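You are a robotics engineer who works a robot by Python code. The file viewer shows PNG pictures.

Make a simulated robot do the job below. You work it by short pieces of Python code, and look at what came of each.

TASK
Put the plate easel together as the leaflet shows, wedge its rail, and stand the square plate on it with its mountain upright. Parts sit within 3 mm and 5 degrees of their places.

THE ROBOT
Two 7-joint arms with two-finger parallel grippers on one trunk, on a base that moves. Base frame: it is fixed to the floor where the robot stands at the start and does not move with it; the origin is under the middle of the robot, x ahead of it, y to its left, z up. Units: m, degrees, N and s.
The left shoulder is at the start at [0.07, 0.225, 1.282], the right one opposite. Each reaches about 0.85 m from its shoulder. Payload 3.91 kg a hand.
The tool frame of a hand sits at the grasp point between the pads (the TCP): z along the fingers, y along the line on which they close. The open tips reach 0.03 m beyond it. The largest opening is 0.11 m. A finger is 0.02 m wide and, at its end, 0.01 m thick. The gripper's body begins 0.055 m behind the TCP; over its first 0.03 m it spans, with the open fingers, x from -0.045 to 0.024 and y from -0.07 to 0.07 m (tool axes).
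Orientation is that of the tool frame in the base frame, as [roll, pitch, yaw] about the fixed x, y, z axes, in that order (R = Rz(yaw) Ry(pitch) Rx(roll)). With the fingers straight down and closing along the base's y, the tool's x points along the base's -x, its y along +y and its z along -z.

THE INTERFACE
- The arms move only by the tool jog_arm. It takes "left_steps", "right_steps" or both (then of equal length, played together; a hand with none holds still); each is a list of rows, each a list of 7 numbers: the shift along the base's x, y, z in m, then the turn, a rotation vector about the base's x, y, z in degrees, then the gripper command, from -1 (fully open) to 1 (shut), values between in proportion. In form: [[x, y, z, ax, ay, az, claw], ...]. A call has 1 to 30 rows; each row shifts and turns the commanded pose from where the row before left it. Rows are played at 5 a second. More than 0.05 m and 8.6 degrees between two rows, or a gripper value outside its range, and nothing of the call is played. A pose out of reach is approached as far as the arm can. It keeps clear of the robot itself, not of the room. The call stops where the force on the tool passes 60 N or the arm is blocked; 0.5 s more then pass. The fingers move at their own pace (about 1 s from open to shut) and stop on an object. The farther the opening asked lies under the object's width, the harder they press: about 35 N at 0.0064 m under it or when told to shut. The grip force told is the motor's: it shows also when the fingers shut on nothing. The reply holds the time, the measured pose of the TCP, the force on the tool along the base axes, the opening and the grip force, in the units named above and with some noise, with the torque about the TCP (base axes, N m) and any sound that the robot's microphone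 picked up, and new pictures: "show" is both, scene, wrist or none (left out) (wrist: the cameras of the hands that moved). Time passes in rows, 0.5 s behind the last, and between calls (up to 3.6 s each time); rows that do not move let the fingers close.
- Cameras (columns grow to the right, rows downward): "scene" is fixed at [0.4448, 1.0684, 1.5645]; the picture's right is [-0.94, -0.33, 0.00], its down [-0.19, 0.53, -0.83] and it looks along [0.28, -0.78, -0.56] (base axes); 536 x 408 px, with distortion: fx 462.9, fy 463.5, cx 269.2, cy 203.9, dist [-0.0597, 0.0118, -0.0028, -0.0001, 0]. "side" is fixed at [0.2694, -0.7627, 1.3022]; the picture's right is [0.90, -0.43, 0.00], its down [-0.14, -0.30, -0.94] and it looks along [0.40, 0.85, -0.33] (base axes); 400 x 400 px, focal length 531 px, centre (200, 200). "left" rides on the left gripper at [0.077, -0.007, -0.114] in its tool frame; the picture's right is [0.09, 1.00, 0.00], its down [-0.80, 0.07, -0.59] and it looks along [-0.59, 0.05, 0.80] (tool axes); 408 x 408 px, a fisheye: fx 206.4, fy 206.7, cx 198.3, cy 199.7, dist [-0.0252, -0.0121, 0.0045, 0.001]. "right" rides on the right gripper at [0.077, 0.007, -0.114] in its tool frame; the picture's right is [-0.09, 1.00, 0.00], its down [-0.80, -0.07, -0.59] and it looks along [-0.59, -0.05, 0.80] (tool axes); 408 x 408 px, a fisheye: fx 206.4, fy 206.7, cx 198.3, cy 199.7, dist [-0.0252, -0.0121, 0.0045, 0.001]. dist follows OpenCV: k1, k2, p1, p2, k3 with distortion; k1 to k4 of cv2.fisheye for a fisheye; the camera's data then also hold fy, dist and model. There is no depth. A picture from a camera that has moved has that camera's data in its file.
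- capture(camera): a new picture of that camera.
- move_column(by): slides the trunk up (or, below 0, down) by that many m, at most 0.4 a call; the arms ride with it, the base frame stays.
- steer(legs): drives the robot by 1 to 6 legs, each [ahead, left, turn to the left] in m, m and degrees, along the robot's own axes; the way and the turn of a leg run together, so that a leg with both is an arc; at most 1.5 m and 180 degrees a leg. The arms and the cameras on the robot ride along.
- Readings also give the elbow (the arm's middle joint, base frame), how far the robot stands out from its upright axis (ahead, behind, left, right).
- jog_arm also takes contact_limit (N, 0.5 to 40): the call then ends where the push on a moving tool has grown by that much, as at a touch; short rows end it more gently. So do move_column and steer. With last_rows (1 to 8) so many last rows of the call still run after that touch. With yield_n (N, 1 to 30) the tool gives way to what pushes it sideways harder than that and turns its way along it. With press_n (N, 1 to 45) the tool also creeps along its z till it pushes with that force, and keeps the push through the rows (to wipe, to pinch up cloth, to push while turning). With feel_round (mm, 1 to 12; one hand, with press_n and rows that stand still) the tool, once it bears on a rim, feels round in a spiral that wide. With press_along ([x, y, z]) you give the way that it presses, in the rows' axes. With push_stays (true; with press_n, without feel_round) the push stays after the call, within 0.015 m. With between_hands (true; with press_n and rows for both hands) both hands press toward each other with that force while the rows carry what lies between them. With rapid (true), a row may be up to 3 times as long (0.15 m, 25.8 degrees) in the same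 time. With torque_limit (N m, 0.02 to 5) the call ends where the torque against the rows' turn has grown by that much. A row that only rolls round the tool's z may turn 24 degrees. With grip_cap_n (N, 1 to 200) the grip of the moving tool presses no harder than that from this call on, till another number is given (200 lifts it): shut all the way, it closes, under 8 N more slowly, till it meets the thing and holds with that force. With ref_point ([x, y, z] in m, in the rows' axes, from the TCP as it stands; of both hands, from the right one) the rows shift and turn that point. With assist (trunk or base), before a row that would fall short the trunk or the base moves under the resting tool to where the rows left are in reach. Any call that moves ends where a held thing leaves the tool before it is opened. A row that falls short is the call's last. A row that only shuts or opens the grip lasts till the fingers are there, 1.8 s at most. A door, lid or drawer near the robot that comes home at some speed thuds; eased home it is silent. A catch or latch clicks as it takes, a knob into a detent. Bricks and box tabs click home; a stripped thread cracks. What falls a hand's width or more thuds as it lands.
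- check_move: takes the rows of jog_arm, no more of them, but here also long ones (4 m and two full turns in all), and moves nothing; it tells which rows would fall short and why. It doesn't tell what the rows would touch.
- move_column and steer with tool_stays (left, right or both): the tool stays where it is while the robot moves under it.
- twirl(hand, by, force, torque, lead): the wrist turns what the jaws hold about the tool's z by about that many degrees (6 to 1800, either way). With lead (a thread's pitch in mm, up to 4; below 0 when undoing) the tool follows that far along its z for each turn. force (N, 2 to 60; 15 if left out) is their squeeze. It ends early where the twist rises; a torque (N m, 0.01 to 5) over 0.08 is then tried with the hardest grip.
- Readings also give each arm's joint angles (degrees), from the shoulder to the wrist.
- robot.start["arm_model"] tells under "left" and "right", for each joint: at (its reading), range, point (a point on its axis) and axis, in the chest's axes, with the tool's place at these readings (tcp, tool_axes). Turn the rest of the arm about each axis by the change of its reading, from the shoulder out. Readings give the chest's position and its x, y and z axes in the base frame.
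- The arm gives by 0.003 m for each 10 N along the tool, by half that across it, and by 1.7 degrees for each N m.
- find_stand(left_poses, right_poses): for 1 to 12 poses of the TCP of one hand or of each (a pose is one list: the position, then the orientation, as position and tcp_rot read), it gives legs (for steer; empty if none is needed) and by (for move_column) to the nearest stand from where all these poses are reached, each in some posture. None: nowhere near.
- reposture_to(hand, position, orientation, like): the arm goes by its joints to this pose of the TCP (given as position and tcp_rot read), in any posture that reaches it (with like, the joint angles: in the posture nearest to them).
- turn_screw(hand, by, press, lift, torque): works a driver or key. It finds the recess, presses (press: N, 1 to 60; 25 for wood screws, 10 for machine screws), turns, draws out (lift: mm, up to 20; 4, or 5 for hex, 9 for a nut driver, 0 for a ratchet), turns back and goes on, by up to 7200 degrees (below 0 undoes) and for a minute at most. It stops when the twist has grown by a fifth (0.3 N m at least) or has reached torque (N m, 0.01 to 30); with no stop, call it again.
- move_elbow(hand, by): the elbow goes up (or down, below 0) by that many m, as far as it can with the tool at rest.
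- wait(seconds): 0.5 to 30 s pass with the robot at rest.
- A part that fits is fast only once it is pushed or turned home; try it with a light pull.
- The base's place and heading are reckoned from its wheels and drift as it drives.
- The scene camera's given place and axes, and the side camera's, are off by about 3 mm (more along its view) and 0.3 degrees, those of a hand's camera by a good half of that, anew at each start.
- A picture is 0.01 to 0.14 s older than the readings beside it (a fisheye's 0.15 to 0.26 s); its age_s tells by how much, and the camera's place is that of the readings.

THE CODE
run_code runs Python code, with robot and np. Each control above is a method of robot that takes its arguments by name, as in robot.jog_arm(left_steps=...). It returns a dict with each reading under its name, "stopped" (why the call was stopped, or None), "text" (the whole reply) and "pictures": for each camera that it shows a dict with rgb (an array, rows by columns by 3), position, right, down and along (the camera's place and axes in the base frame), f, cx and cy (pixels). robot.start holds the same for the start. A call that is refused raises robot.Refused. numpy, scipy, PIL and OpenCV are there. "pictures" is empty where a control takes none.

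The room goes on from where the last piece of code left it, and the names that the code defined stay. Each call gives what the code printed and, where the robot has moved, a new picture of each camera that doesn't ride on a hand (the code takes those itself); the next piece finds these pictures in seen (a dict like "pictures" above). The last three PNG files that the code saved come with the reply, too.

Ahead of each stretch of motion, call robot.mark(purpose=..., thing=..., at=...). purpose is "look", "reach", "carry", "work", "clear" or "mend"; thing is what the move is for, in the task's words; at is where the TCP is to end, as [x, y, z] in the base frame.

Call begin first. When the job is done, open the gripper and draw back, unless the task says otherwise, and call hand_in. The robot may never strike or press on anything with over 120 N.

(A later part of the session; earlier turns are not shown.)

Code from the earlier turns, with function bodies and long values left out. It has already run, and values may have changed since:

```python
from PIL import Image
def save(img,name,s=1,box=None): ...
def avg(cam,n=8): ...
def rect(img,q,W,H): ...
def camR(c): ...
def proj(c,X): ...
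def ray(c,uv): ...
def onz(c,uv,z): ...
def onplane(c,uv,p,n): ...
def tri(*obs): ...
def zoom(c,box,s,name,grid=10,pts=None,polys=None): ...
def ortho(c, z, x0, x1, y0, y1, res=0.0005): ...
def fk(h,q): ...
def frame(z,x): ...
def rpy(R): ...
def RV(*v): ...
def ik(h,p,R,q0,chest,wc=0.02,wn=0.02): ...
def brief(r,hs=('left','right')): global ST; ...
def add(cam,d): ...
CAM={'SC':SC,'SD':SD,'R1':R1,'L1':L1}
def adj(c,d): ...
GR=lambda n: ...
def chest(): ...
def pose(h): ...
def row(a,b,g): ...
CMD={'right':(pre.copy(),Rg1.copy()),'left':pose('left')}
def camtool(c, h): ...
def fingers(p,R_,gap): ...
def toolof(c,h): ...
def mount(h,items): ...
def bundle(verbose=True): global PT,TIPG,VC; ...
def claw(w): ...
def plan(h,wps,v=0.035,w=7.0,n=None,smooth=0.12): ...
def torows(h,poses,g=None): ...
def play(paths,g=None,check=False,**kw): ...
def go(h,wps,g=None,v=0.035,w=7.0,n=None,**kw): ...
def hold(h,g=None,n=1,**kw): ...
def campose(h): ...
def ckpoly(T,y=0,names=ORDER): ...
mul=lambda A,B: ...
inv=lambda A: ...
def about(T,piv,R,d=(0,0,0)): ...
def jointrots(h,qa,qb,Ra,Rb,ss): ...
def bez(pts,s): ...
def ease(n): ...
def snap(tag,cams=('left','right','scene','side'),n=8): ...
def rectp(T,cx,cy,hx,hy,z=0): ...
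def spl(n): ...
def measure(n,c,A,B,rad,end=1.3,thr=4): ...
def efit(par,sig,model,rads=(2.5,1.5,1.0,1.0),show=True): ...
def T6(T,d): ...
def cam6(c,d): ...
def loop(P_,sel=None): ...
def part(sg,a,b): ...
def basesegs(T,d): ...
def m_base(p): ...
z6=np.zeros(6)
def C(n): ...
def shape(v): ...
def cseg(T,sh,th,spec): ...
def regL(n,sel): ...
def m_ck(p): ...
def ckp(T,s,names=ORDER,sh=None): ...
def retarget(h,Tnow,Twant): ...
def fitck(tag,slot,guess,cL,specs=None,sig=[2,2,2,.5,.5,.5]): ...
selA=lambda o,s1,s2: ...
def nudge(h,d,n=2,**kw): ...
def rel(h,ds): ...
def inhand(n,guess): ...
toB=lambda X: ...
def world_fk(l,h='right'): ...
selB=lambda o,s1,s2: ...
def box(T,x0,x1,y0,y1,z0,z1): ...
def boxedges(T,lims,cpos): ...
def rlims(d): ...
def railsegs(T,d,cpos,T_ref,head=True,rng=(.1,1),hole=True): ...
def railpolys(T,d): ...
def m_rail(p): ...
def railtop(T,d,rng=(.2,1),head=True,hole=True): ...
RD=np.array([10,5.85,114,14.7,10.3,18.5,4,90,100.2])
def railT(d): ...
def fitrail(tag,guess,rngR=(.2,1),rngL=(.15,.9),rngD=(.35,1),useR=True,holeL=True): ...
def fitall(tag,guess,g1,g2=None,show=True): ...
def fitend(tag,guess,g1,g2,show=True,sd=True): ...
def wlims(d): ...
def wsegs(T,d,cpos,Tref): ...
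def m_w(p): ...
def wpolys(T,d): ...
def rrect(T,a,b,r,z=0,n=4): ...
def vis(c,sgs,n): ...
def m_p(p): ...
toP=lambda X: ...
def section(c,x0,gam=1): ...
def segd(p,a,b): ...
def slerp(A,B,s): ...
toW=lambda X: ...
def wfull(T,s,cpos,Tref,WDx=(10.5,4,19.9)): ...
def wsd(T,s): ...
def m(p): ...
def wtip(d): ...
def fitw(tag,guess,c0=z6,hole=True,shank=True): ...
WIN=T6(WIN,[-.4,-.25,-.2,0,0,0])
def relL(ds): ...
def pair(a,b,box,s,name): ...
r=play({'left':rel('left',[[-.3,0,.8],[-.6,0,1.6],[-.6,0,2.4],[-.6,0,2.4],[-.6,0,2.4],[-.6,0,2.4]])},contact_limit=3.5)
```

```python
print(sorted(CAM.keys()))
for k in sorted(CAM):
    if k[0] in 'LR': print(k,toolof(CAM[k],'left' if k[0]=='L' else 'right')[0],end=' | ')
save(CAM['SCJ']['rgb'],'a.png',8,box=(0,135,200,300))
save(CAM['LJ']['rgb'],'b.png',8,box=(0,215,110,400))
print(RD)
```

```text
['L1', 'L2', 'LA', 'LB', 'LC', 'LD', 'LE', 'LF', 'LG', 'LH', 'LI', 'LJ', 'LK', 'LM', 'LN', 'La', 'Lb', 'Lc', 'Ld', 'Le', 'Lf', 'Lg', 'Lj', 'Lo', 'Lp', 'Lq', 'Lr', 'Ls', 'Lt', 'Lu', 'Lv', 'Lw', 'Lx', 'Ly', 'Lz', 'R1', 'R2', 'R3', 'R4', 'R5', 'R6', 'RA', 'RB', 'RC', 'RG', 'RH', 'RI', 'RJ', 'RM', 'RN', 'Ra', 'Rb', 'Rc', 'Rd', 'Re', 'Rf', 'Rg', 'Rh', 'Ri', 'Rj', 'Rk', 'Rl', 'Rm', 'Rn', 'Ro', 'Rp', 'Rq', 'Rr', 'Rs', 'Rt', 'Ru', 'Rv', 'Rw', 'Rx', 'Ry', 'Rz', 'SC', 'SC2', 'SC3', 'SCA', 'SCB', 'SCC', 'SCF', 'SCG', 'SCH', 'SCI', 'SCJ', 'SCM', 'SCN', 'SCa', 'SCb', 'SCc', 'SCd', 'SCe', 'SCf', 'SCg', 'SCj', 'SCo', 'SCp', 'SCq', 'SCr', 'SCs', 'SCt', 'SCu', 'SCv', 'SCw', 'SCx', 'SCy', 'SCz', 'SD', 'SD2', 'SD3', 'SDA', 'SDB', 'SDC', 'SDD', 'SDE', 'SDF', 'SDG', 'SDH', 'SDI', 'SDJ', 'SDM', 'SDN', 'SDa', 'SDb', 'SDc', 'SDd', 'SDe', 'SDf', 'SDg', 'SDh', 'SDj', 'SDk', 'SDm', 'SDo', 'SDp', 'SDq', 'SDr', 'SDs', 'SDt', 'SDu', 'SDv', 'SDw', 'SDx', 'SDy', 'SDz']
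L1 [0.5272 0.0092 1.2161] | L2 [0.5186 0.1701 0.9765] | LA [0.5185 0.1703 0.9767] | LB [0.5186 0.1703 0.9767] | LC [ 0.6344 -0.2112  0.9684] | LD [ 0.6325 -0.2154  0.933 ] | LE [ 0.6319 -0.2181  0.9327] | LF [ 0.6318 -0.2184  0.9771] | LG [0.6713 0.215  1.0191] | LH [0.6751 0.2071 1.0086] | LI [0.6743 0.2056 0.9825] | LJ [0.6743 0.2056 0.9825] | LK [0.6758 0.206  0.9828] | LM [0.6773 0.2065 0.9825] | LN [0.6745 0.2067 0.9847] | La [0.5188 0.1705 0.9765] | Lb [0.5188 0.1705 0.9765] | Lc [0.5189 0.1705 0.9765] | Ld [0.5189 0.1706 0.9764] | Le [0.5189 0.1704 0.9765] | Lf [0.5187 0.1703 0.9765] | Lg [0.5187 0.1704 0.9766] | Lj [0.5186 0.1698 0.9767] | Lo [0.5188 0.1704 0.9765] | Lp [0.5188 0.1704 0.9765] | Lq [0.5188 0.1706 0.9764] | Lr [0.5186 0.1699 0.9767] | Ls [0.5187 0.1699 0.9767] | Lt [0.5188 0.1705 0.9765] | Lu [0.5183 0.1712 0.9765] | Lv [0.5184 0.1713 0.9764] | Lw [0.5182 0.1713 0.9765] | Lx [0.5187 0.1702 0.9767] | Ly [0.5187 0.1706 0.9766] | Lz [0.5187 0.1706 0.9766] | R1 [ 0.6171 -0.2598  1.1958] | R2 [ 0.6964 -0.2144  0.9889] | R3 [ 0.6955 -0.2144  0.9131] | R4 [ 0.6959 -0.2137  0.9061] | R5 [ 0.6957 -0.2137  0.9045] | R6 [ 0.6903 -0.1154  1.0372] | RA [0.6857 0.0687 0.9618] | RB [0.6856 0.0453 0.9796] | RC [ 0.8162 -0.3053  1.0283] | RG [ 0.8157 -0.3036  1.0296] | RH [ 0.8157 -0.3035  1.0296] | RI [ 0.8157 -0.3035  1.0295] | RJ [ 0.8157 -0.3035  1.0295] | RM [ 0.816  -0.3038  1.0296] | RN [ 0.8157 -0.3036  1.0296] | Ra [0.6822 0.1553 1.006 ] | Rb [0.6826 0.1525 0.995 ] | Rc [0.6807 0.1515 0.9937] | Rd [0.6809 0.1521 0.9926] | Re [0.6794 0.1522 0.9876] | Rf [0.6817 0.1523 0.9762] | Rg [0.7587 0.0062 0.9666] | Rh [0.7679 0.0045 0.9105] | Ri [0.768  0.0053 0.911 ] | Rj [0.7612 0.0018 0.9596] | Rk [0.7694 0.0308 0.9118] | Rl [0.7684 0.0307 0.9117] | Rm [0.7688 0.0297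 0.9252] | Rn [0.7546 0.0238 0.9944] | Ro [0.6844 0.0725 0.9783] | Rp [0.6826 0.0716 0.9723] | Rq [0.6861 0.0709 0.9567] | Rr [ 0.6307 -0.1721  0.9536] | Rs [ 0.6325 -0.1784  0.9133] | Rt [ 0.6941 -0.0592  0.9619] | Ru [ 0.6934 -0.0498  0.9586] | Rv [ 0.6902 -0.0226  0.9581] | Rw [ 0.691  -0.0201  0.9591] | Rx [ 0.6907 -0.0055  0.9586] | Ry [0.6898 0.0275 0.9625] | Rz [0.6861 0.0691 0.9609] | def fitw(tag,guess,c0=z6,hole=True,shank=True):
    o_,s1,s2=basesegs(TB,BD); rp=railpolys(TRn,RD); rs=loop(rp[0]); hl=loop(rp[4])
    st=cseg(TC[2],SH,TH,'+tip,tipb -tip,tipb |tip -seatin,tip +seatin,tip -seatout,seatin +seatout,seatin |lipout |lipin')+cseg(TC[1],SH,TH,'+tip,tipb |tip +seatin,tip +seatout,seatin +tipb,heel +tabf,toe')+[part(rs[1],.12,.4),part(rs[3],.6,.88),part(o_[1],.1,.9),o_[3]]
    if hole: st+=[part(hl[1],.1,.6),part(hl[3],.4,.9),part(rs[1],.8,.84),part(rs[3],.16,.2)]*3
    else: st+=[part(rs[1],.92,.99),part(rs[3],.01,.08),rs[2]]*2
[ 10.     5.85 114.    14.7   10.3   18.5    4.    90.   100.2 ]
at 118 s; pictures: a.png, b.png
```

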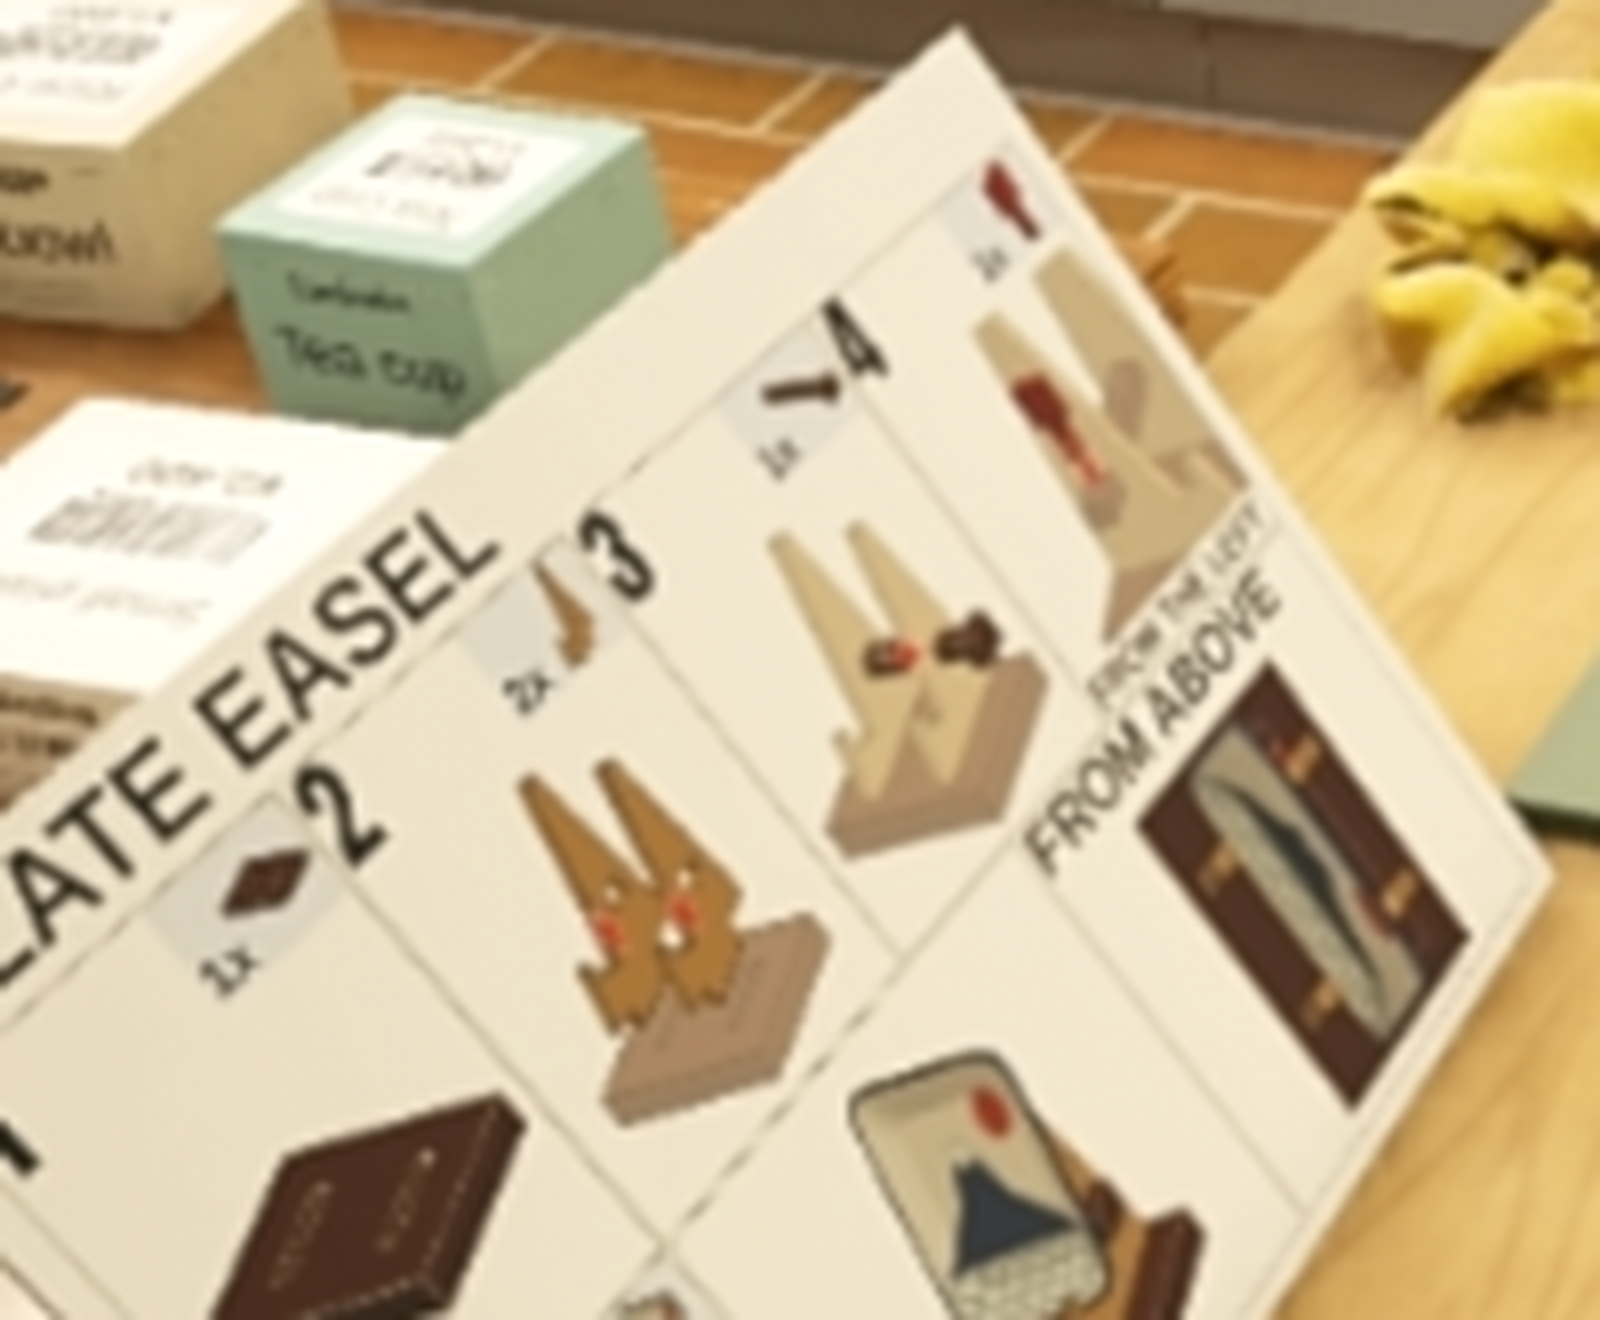

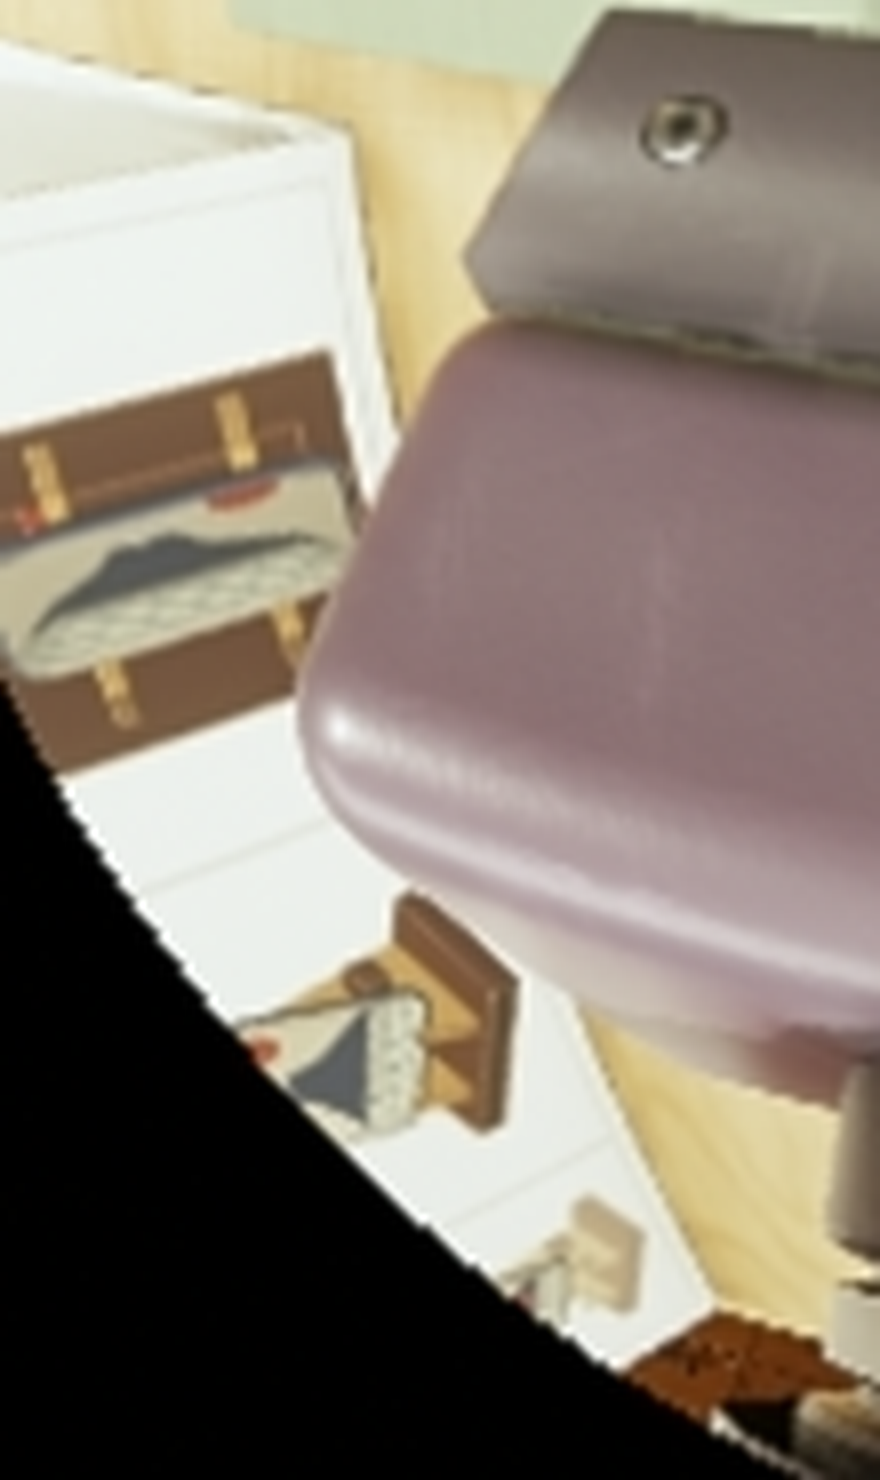

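```python
robot.mark(purpose='work',thing='wedge',at=[0.6755,0.2066,0.982])
r=play({'left':rel('left',[[0,-.2,-1.3]]+[[0,-.4,-2.4]]*8)},press_n=30,press_along=[0,0,-1]); print(r['text'].split('\n')[-1])
snap('O')
pair('SDJ','SDO',(130,140,240,270),5,'a.png')
pair('LJ','LO',(140,0,300,230),3.5,'b.png')
pair('SCJ','SCO',(275,170,355,250),7,'c.png')
print(toolof(CAM['LO'],'left')[0])
```

```text
t 120.0 stopped: None chest [ 0.2274 -0.0505  1.2815]
  left [0.6757 0.2056 0.9766] [-179.7  -29.1  -86.3] F [-3.6  3.4 25.4] T [-0.38  0.12 -0.09] gap 0.0208 34.9 q [ 100.4   71.6 -115.7  105.9  -54.9   21.3 -138.8]
  + left_mean force [-4.1, 4.2, 26.02]
  + right_mean force [-0.2, 0.1, -0.02]
  + left joints allow a turn about the tool's z of [30.0, -310.0]
  off [-1.2301 -0.8582 -6.    ] [-1.0786 -0.3406 -0.5566]
chest axes: [[1.0, -0.0089, -0.0012], [0.0089, 1.0, 0.0004], [0.0012, -0.0004, 1.0]]
[0.6754 0.2065 0.9758]
at 120 s; pictures: scene, side, a.png, b.png, c.png
```

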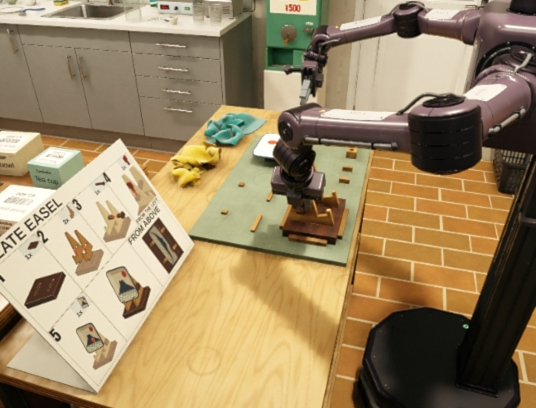

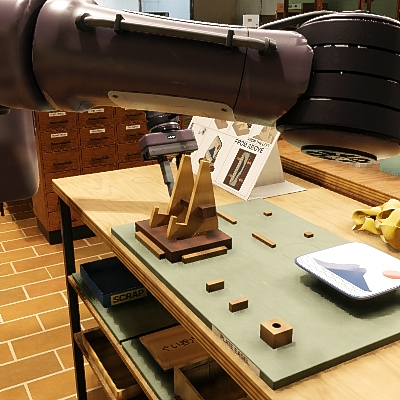

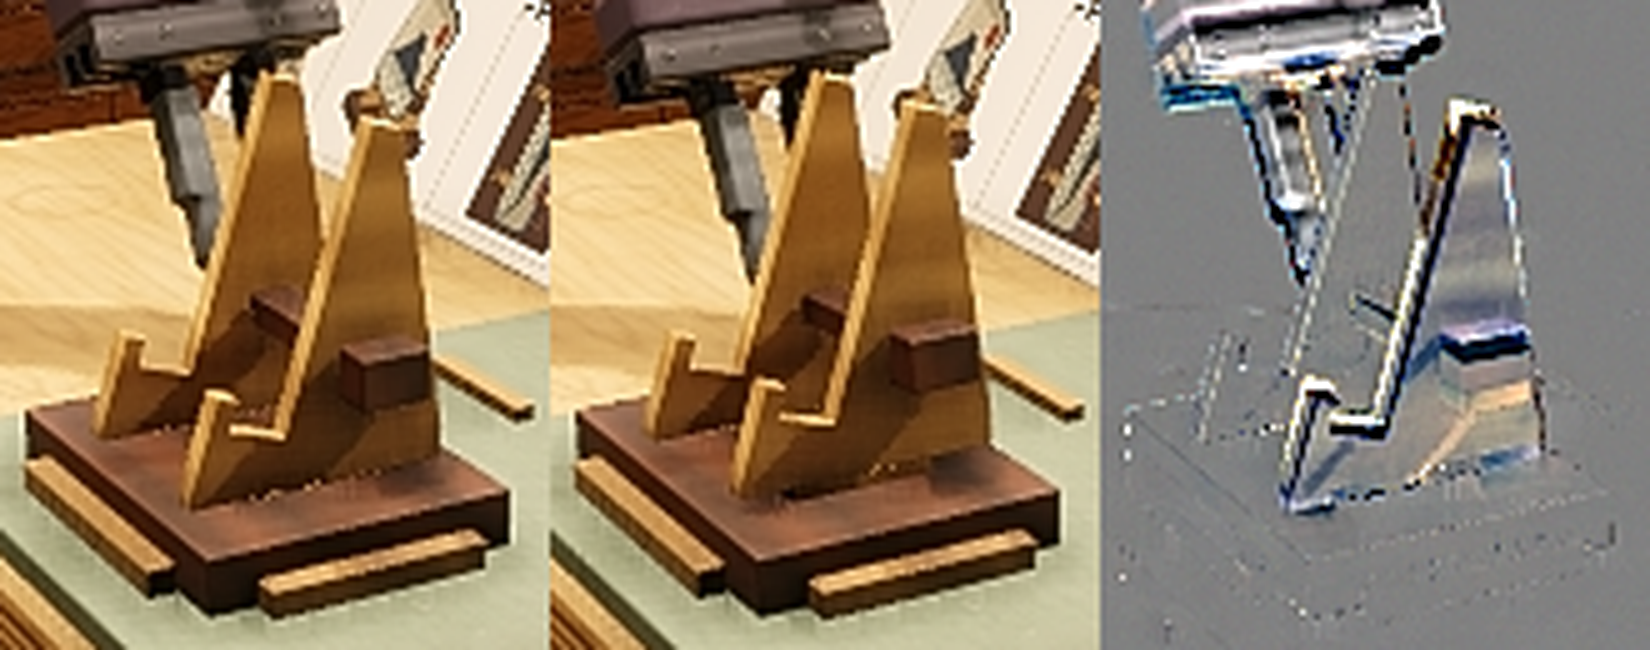

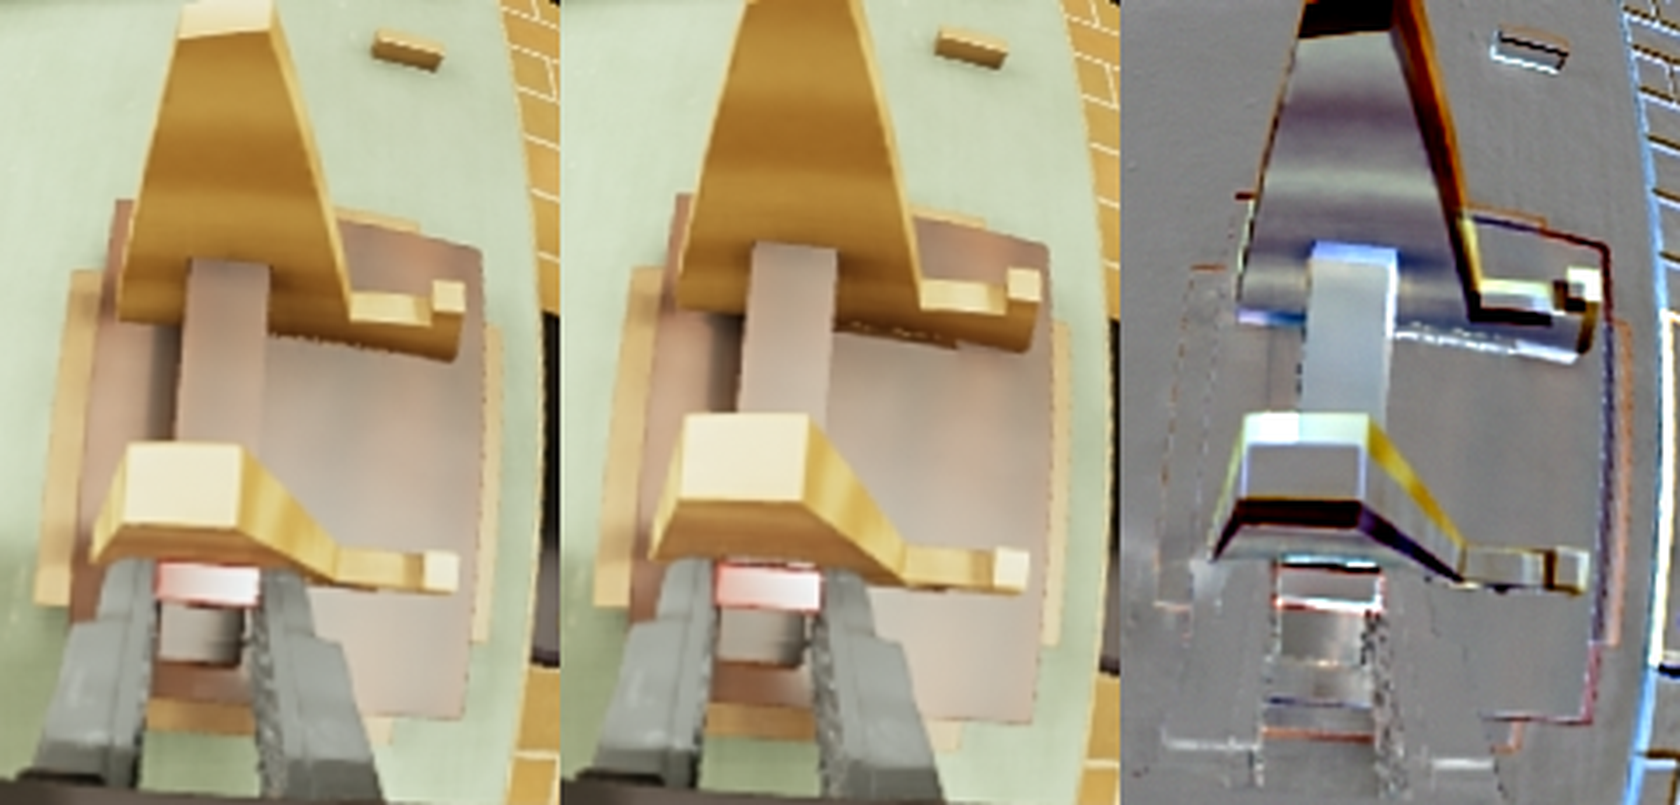

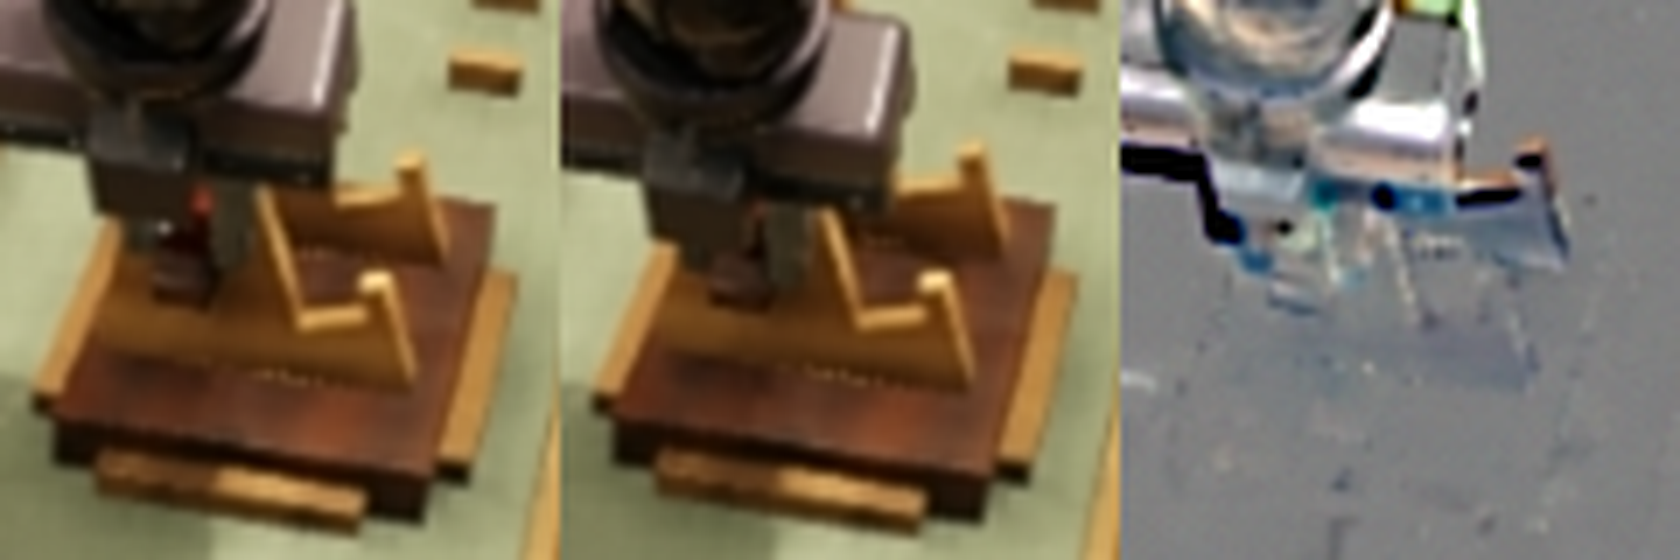

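```python
print(WIN)
for tag in 'JKMNO':
    c=C('L'+tag); W0=mul(toolof(CAM['L'+tag],'left'),WIN)
    p=efit(dict(T=z6),dict(T=[2,2,6,.01,.01,1]),lambda p:{'L'+tag:(c,loop(wpolys(T6(W0,p['T']),[10.5,4,20])[0]))},rads=(2,1.5,1,1))
pair('LJ','LO',(170,145,230,205),10,'a.png')
def gam(n,box,g=.5): 
    a=np.asarray(Image.fromarray(CAM[n]['rgb']).crop(box),float)/255; return (a**g*255).astype(np.uint8)
save(np.hstack([gam(n,(285,188,315,222)) for n in ('SCH','SCJ','SCN','SCO')]),'b.png',16)
```

```text
(array([0.0084, 0.0002, 0.0205]), array([[-0.0005, -0.8814,  0.4724],
       [-1.    ,  0.004 ,  0.0064],
       [-0.0075, -0.4723, -0.8814]]))
{'LJ': (40, 0.21)}
  T [-0.22 -0.03 -3.23  0.    0.   -0.23] +- [0.07 0.05 0.77 0.01 0.01 0.39]
{'LK': (40, 0.21)}
  T [-0.25 -0.02 -2.86  0.    0.   -0.11] +- [0.07 0.05 0.76 0.01 0.01 0.39]
{'LM': (40, 0.2)}
  T [-0.25 -0.12 -3.32  0.    0.   -0.19] +- [0.07 0.05 0.77 0.01 0.01 0.38]
{'LN': (40, 0.29)}
  T [-0.27 -0.13 -3.61  0.    0.   -0.31] +- [0.07 0.05 0.8  0.01 0.01 0.41]
{'LO': (40, 0.2)}
  T [0.02 0.97 1.02 0.   0.   0.44] +- [0.07 0.04 0.72 0.01 0.01 0.35]
at 120 s; pictures: a.png, b.png
```

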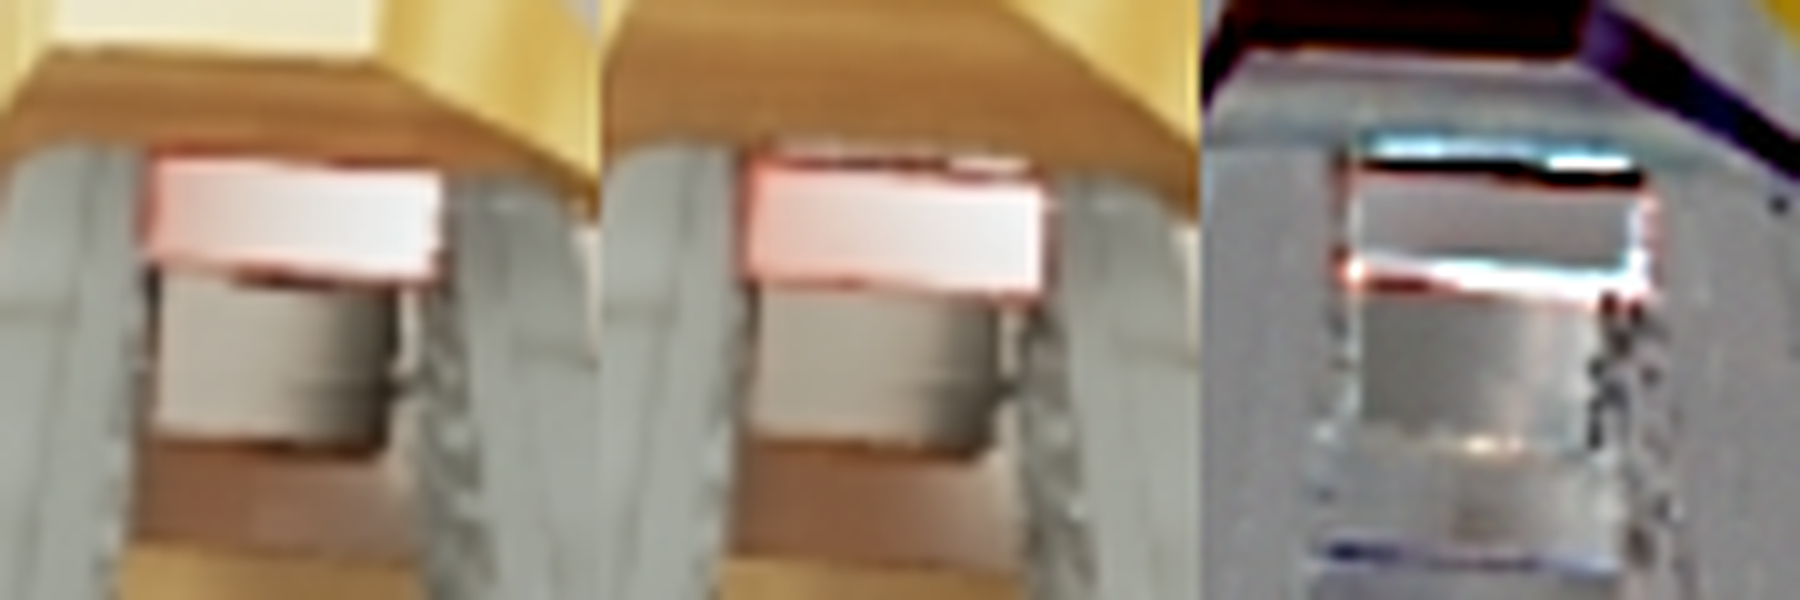

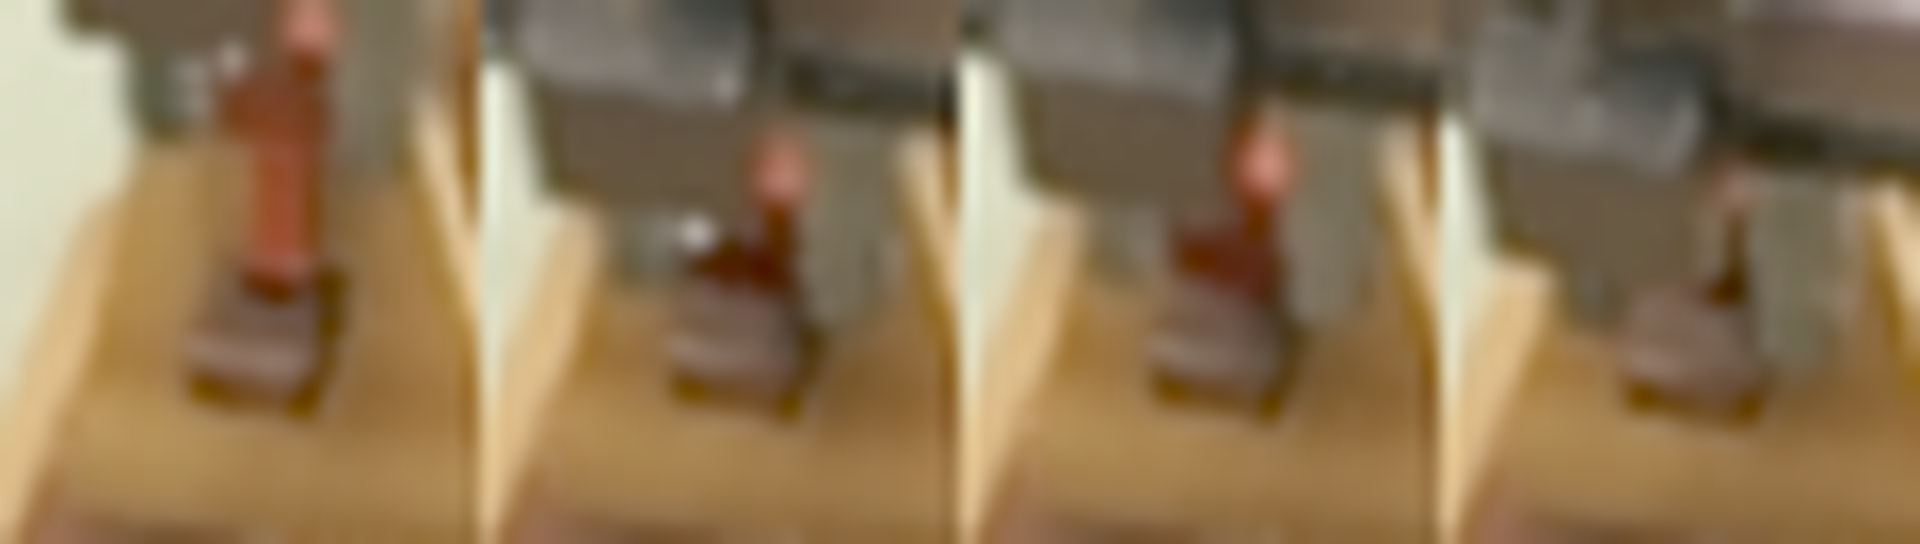

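```python
CMD['left']=(np.array([0.676,0.2062,0.9764]),CMD['left'][1])
robot.mark(purpose='clear',thing='wedge',at=[0.676,0.208,0.978])
r=play({'left':rel('left',[[0,0,0],[0,.8,1]])},{'left':claw(.034)})
snap('P')
pair('SDJ','SDP',(130,140,240,270),5,'a.png')
pair('LJ','LP',(140,0,300,230),3.5,'b.png')
pair('SCJ','SCP',(275,170,355,250),7,'c.png')
```

```text
t 121.0 stopped: None chest [ 0.232  -0.049   1.2818]
  left [0.6747 0.2087 0.9665] [-179.7  -28.   -86.2] F [ 0.5 -0.5  0.8] T [ 0.03  0.02 -0.01] gap 0.0339 0.0 q [  99.5   71.8 -115.9  106.8  -54.5   19.4 -138.8]
  + left joints allow a turn about the tool's z of [30.0, -310.0]
  off [ -1.2457   1.7056 -10.903 ] [ 0.0189 -0.2642 -0.4592]
at 121 s; pictures: scene, side, a.png, b.png, c.png
```

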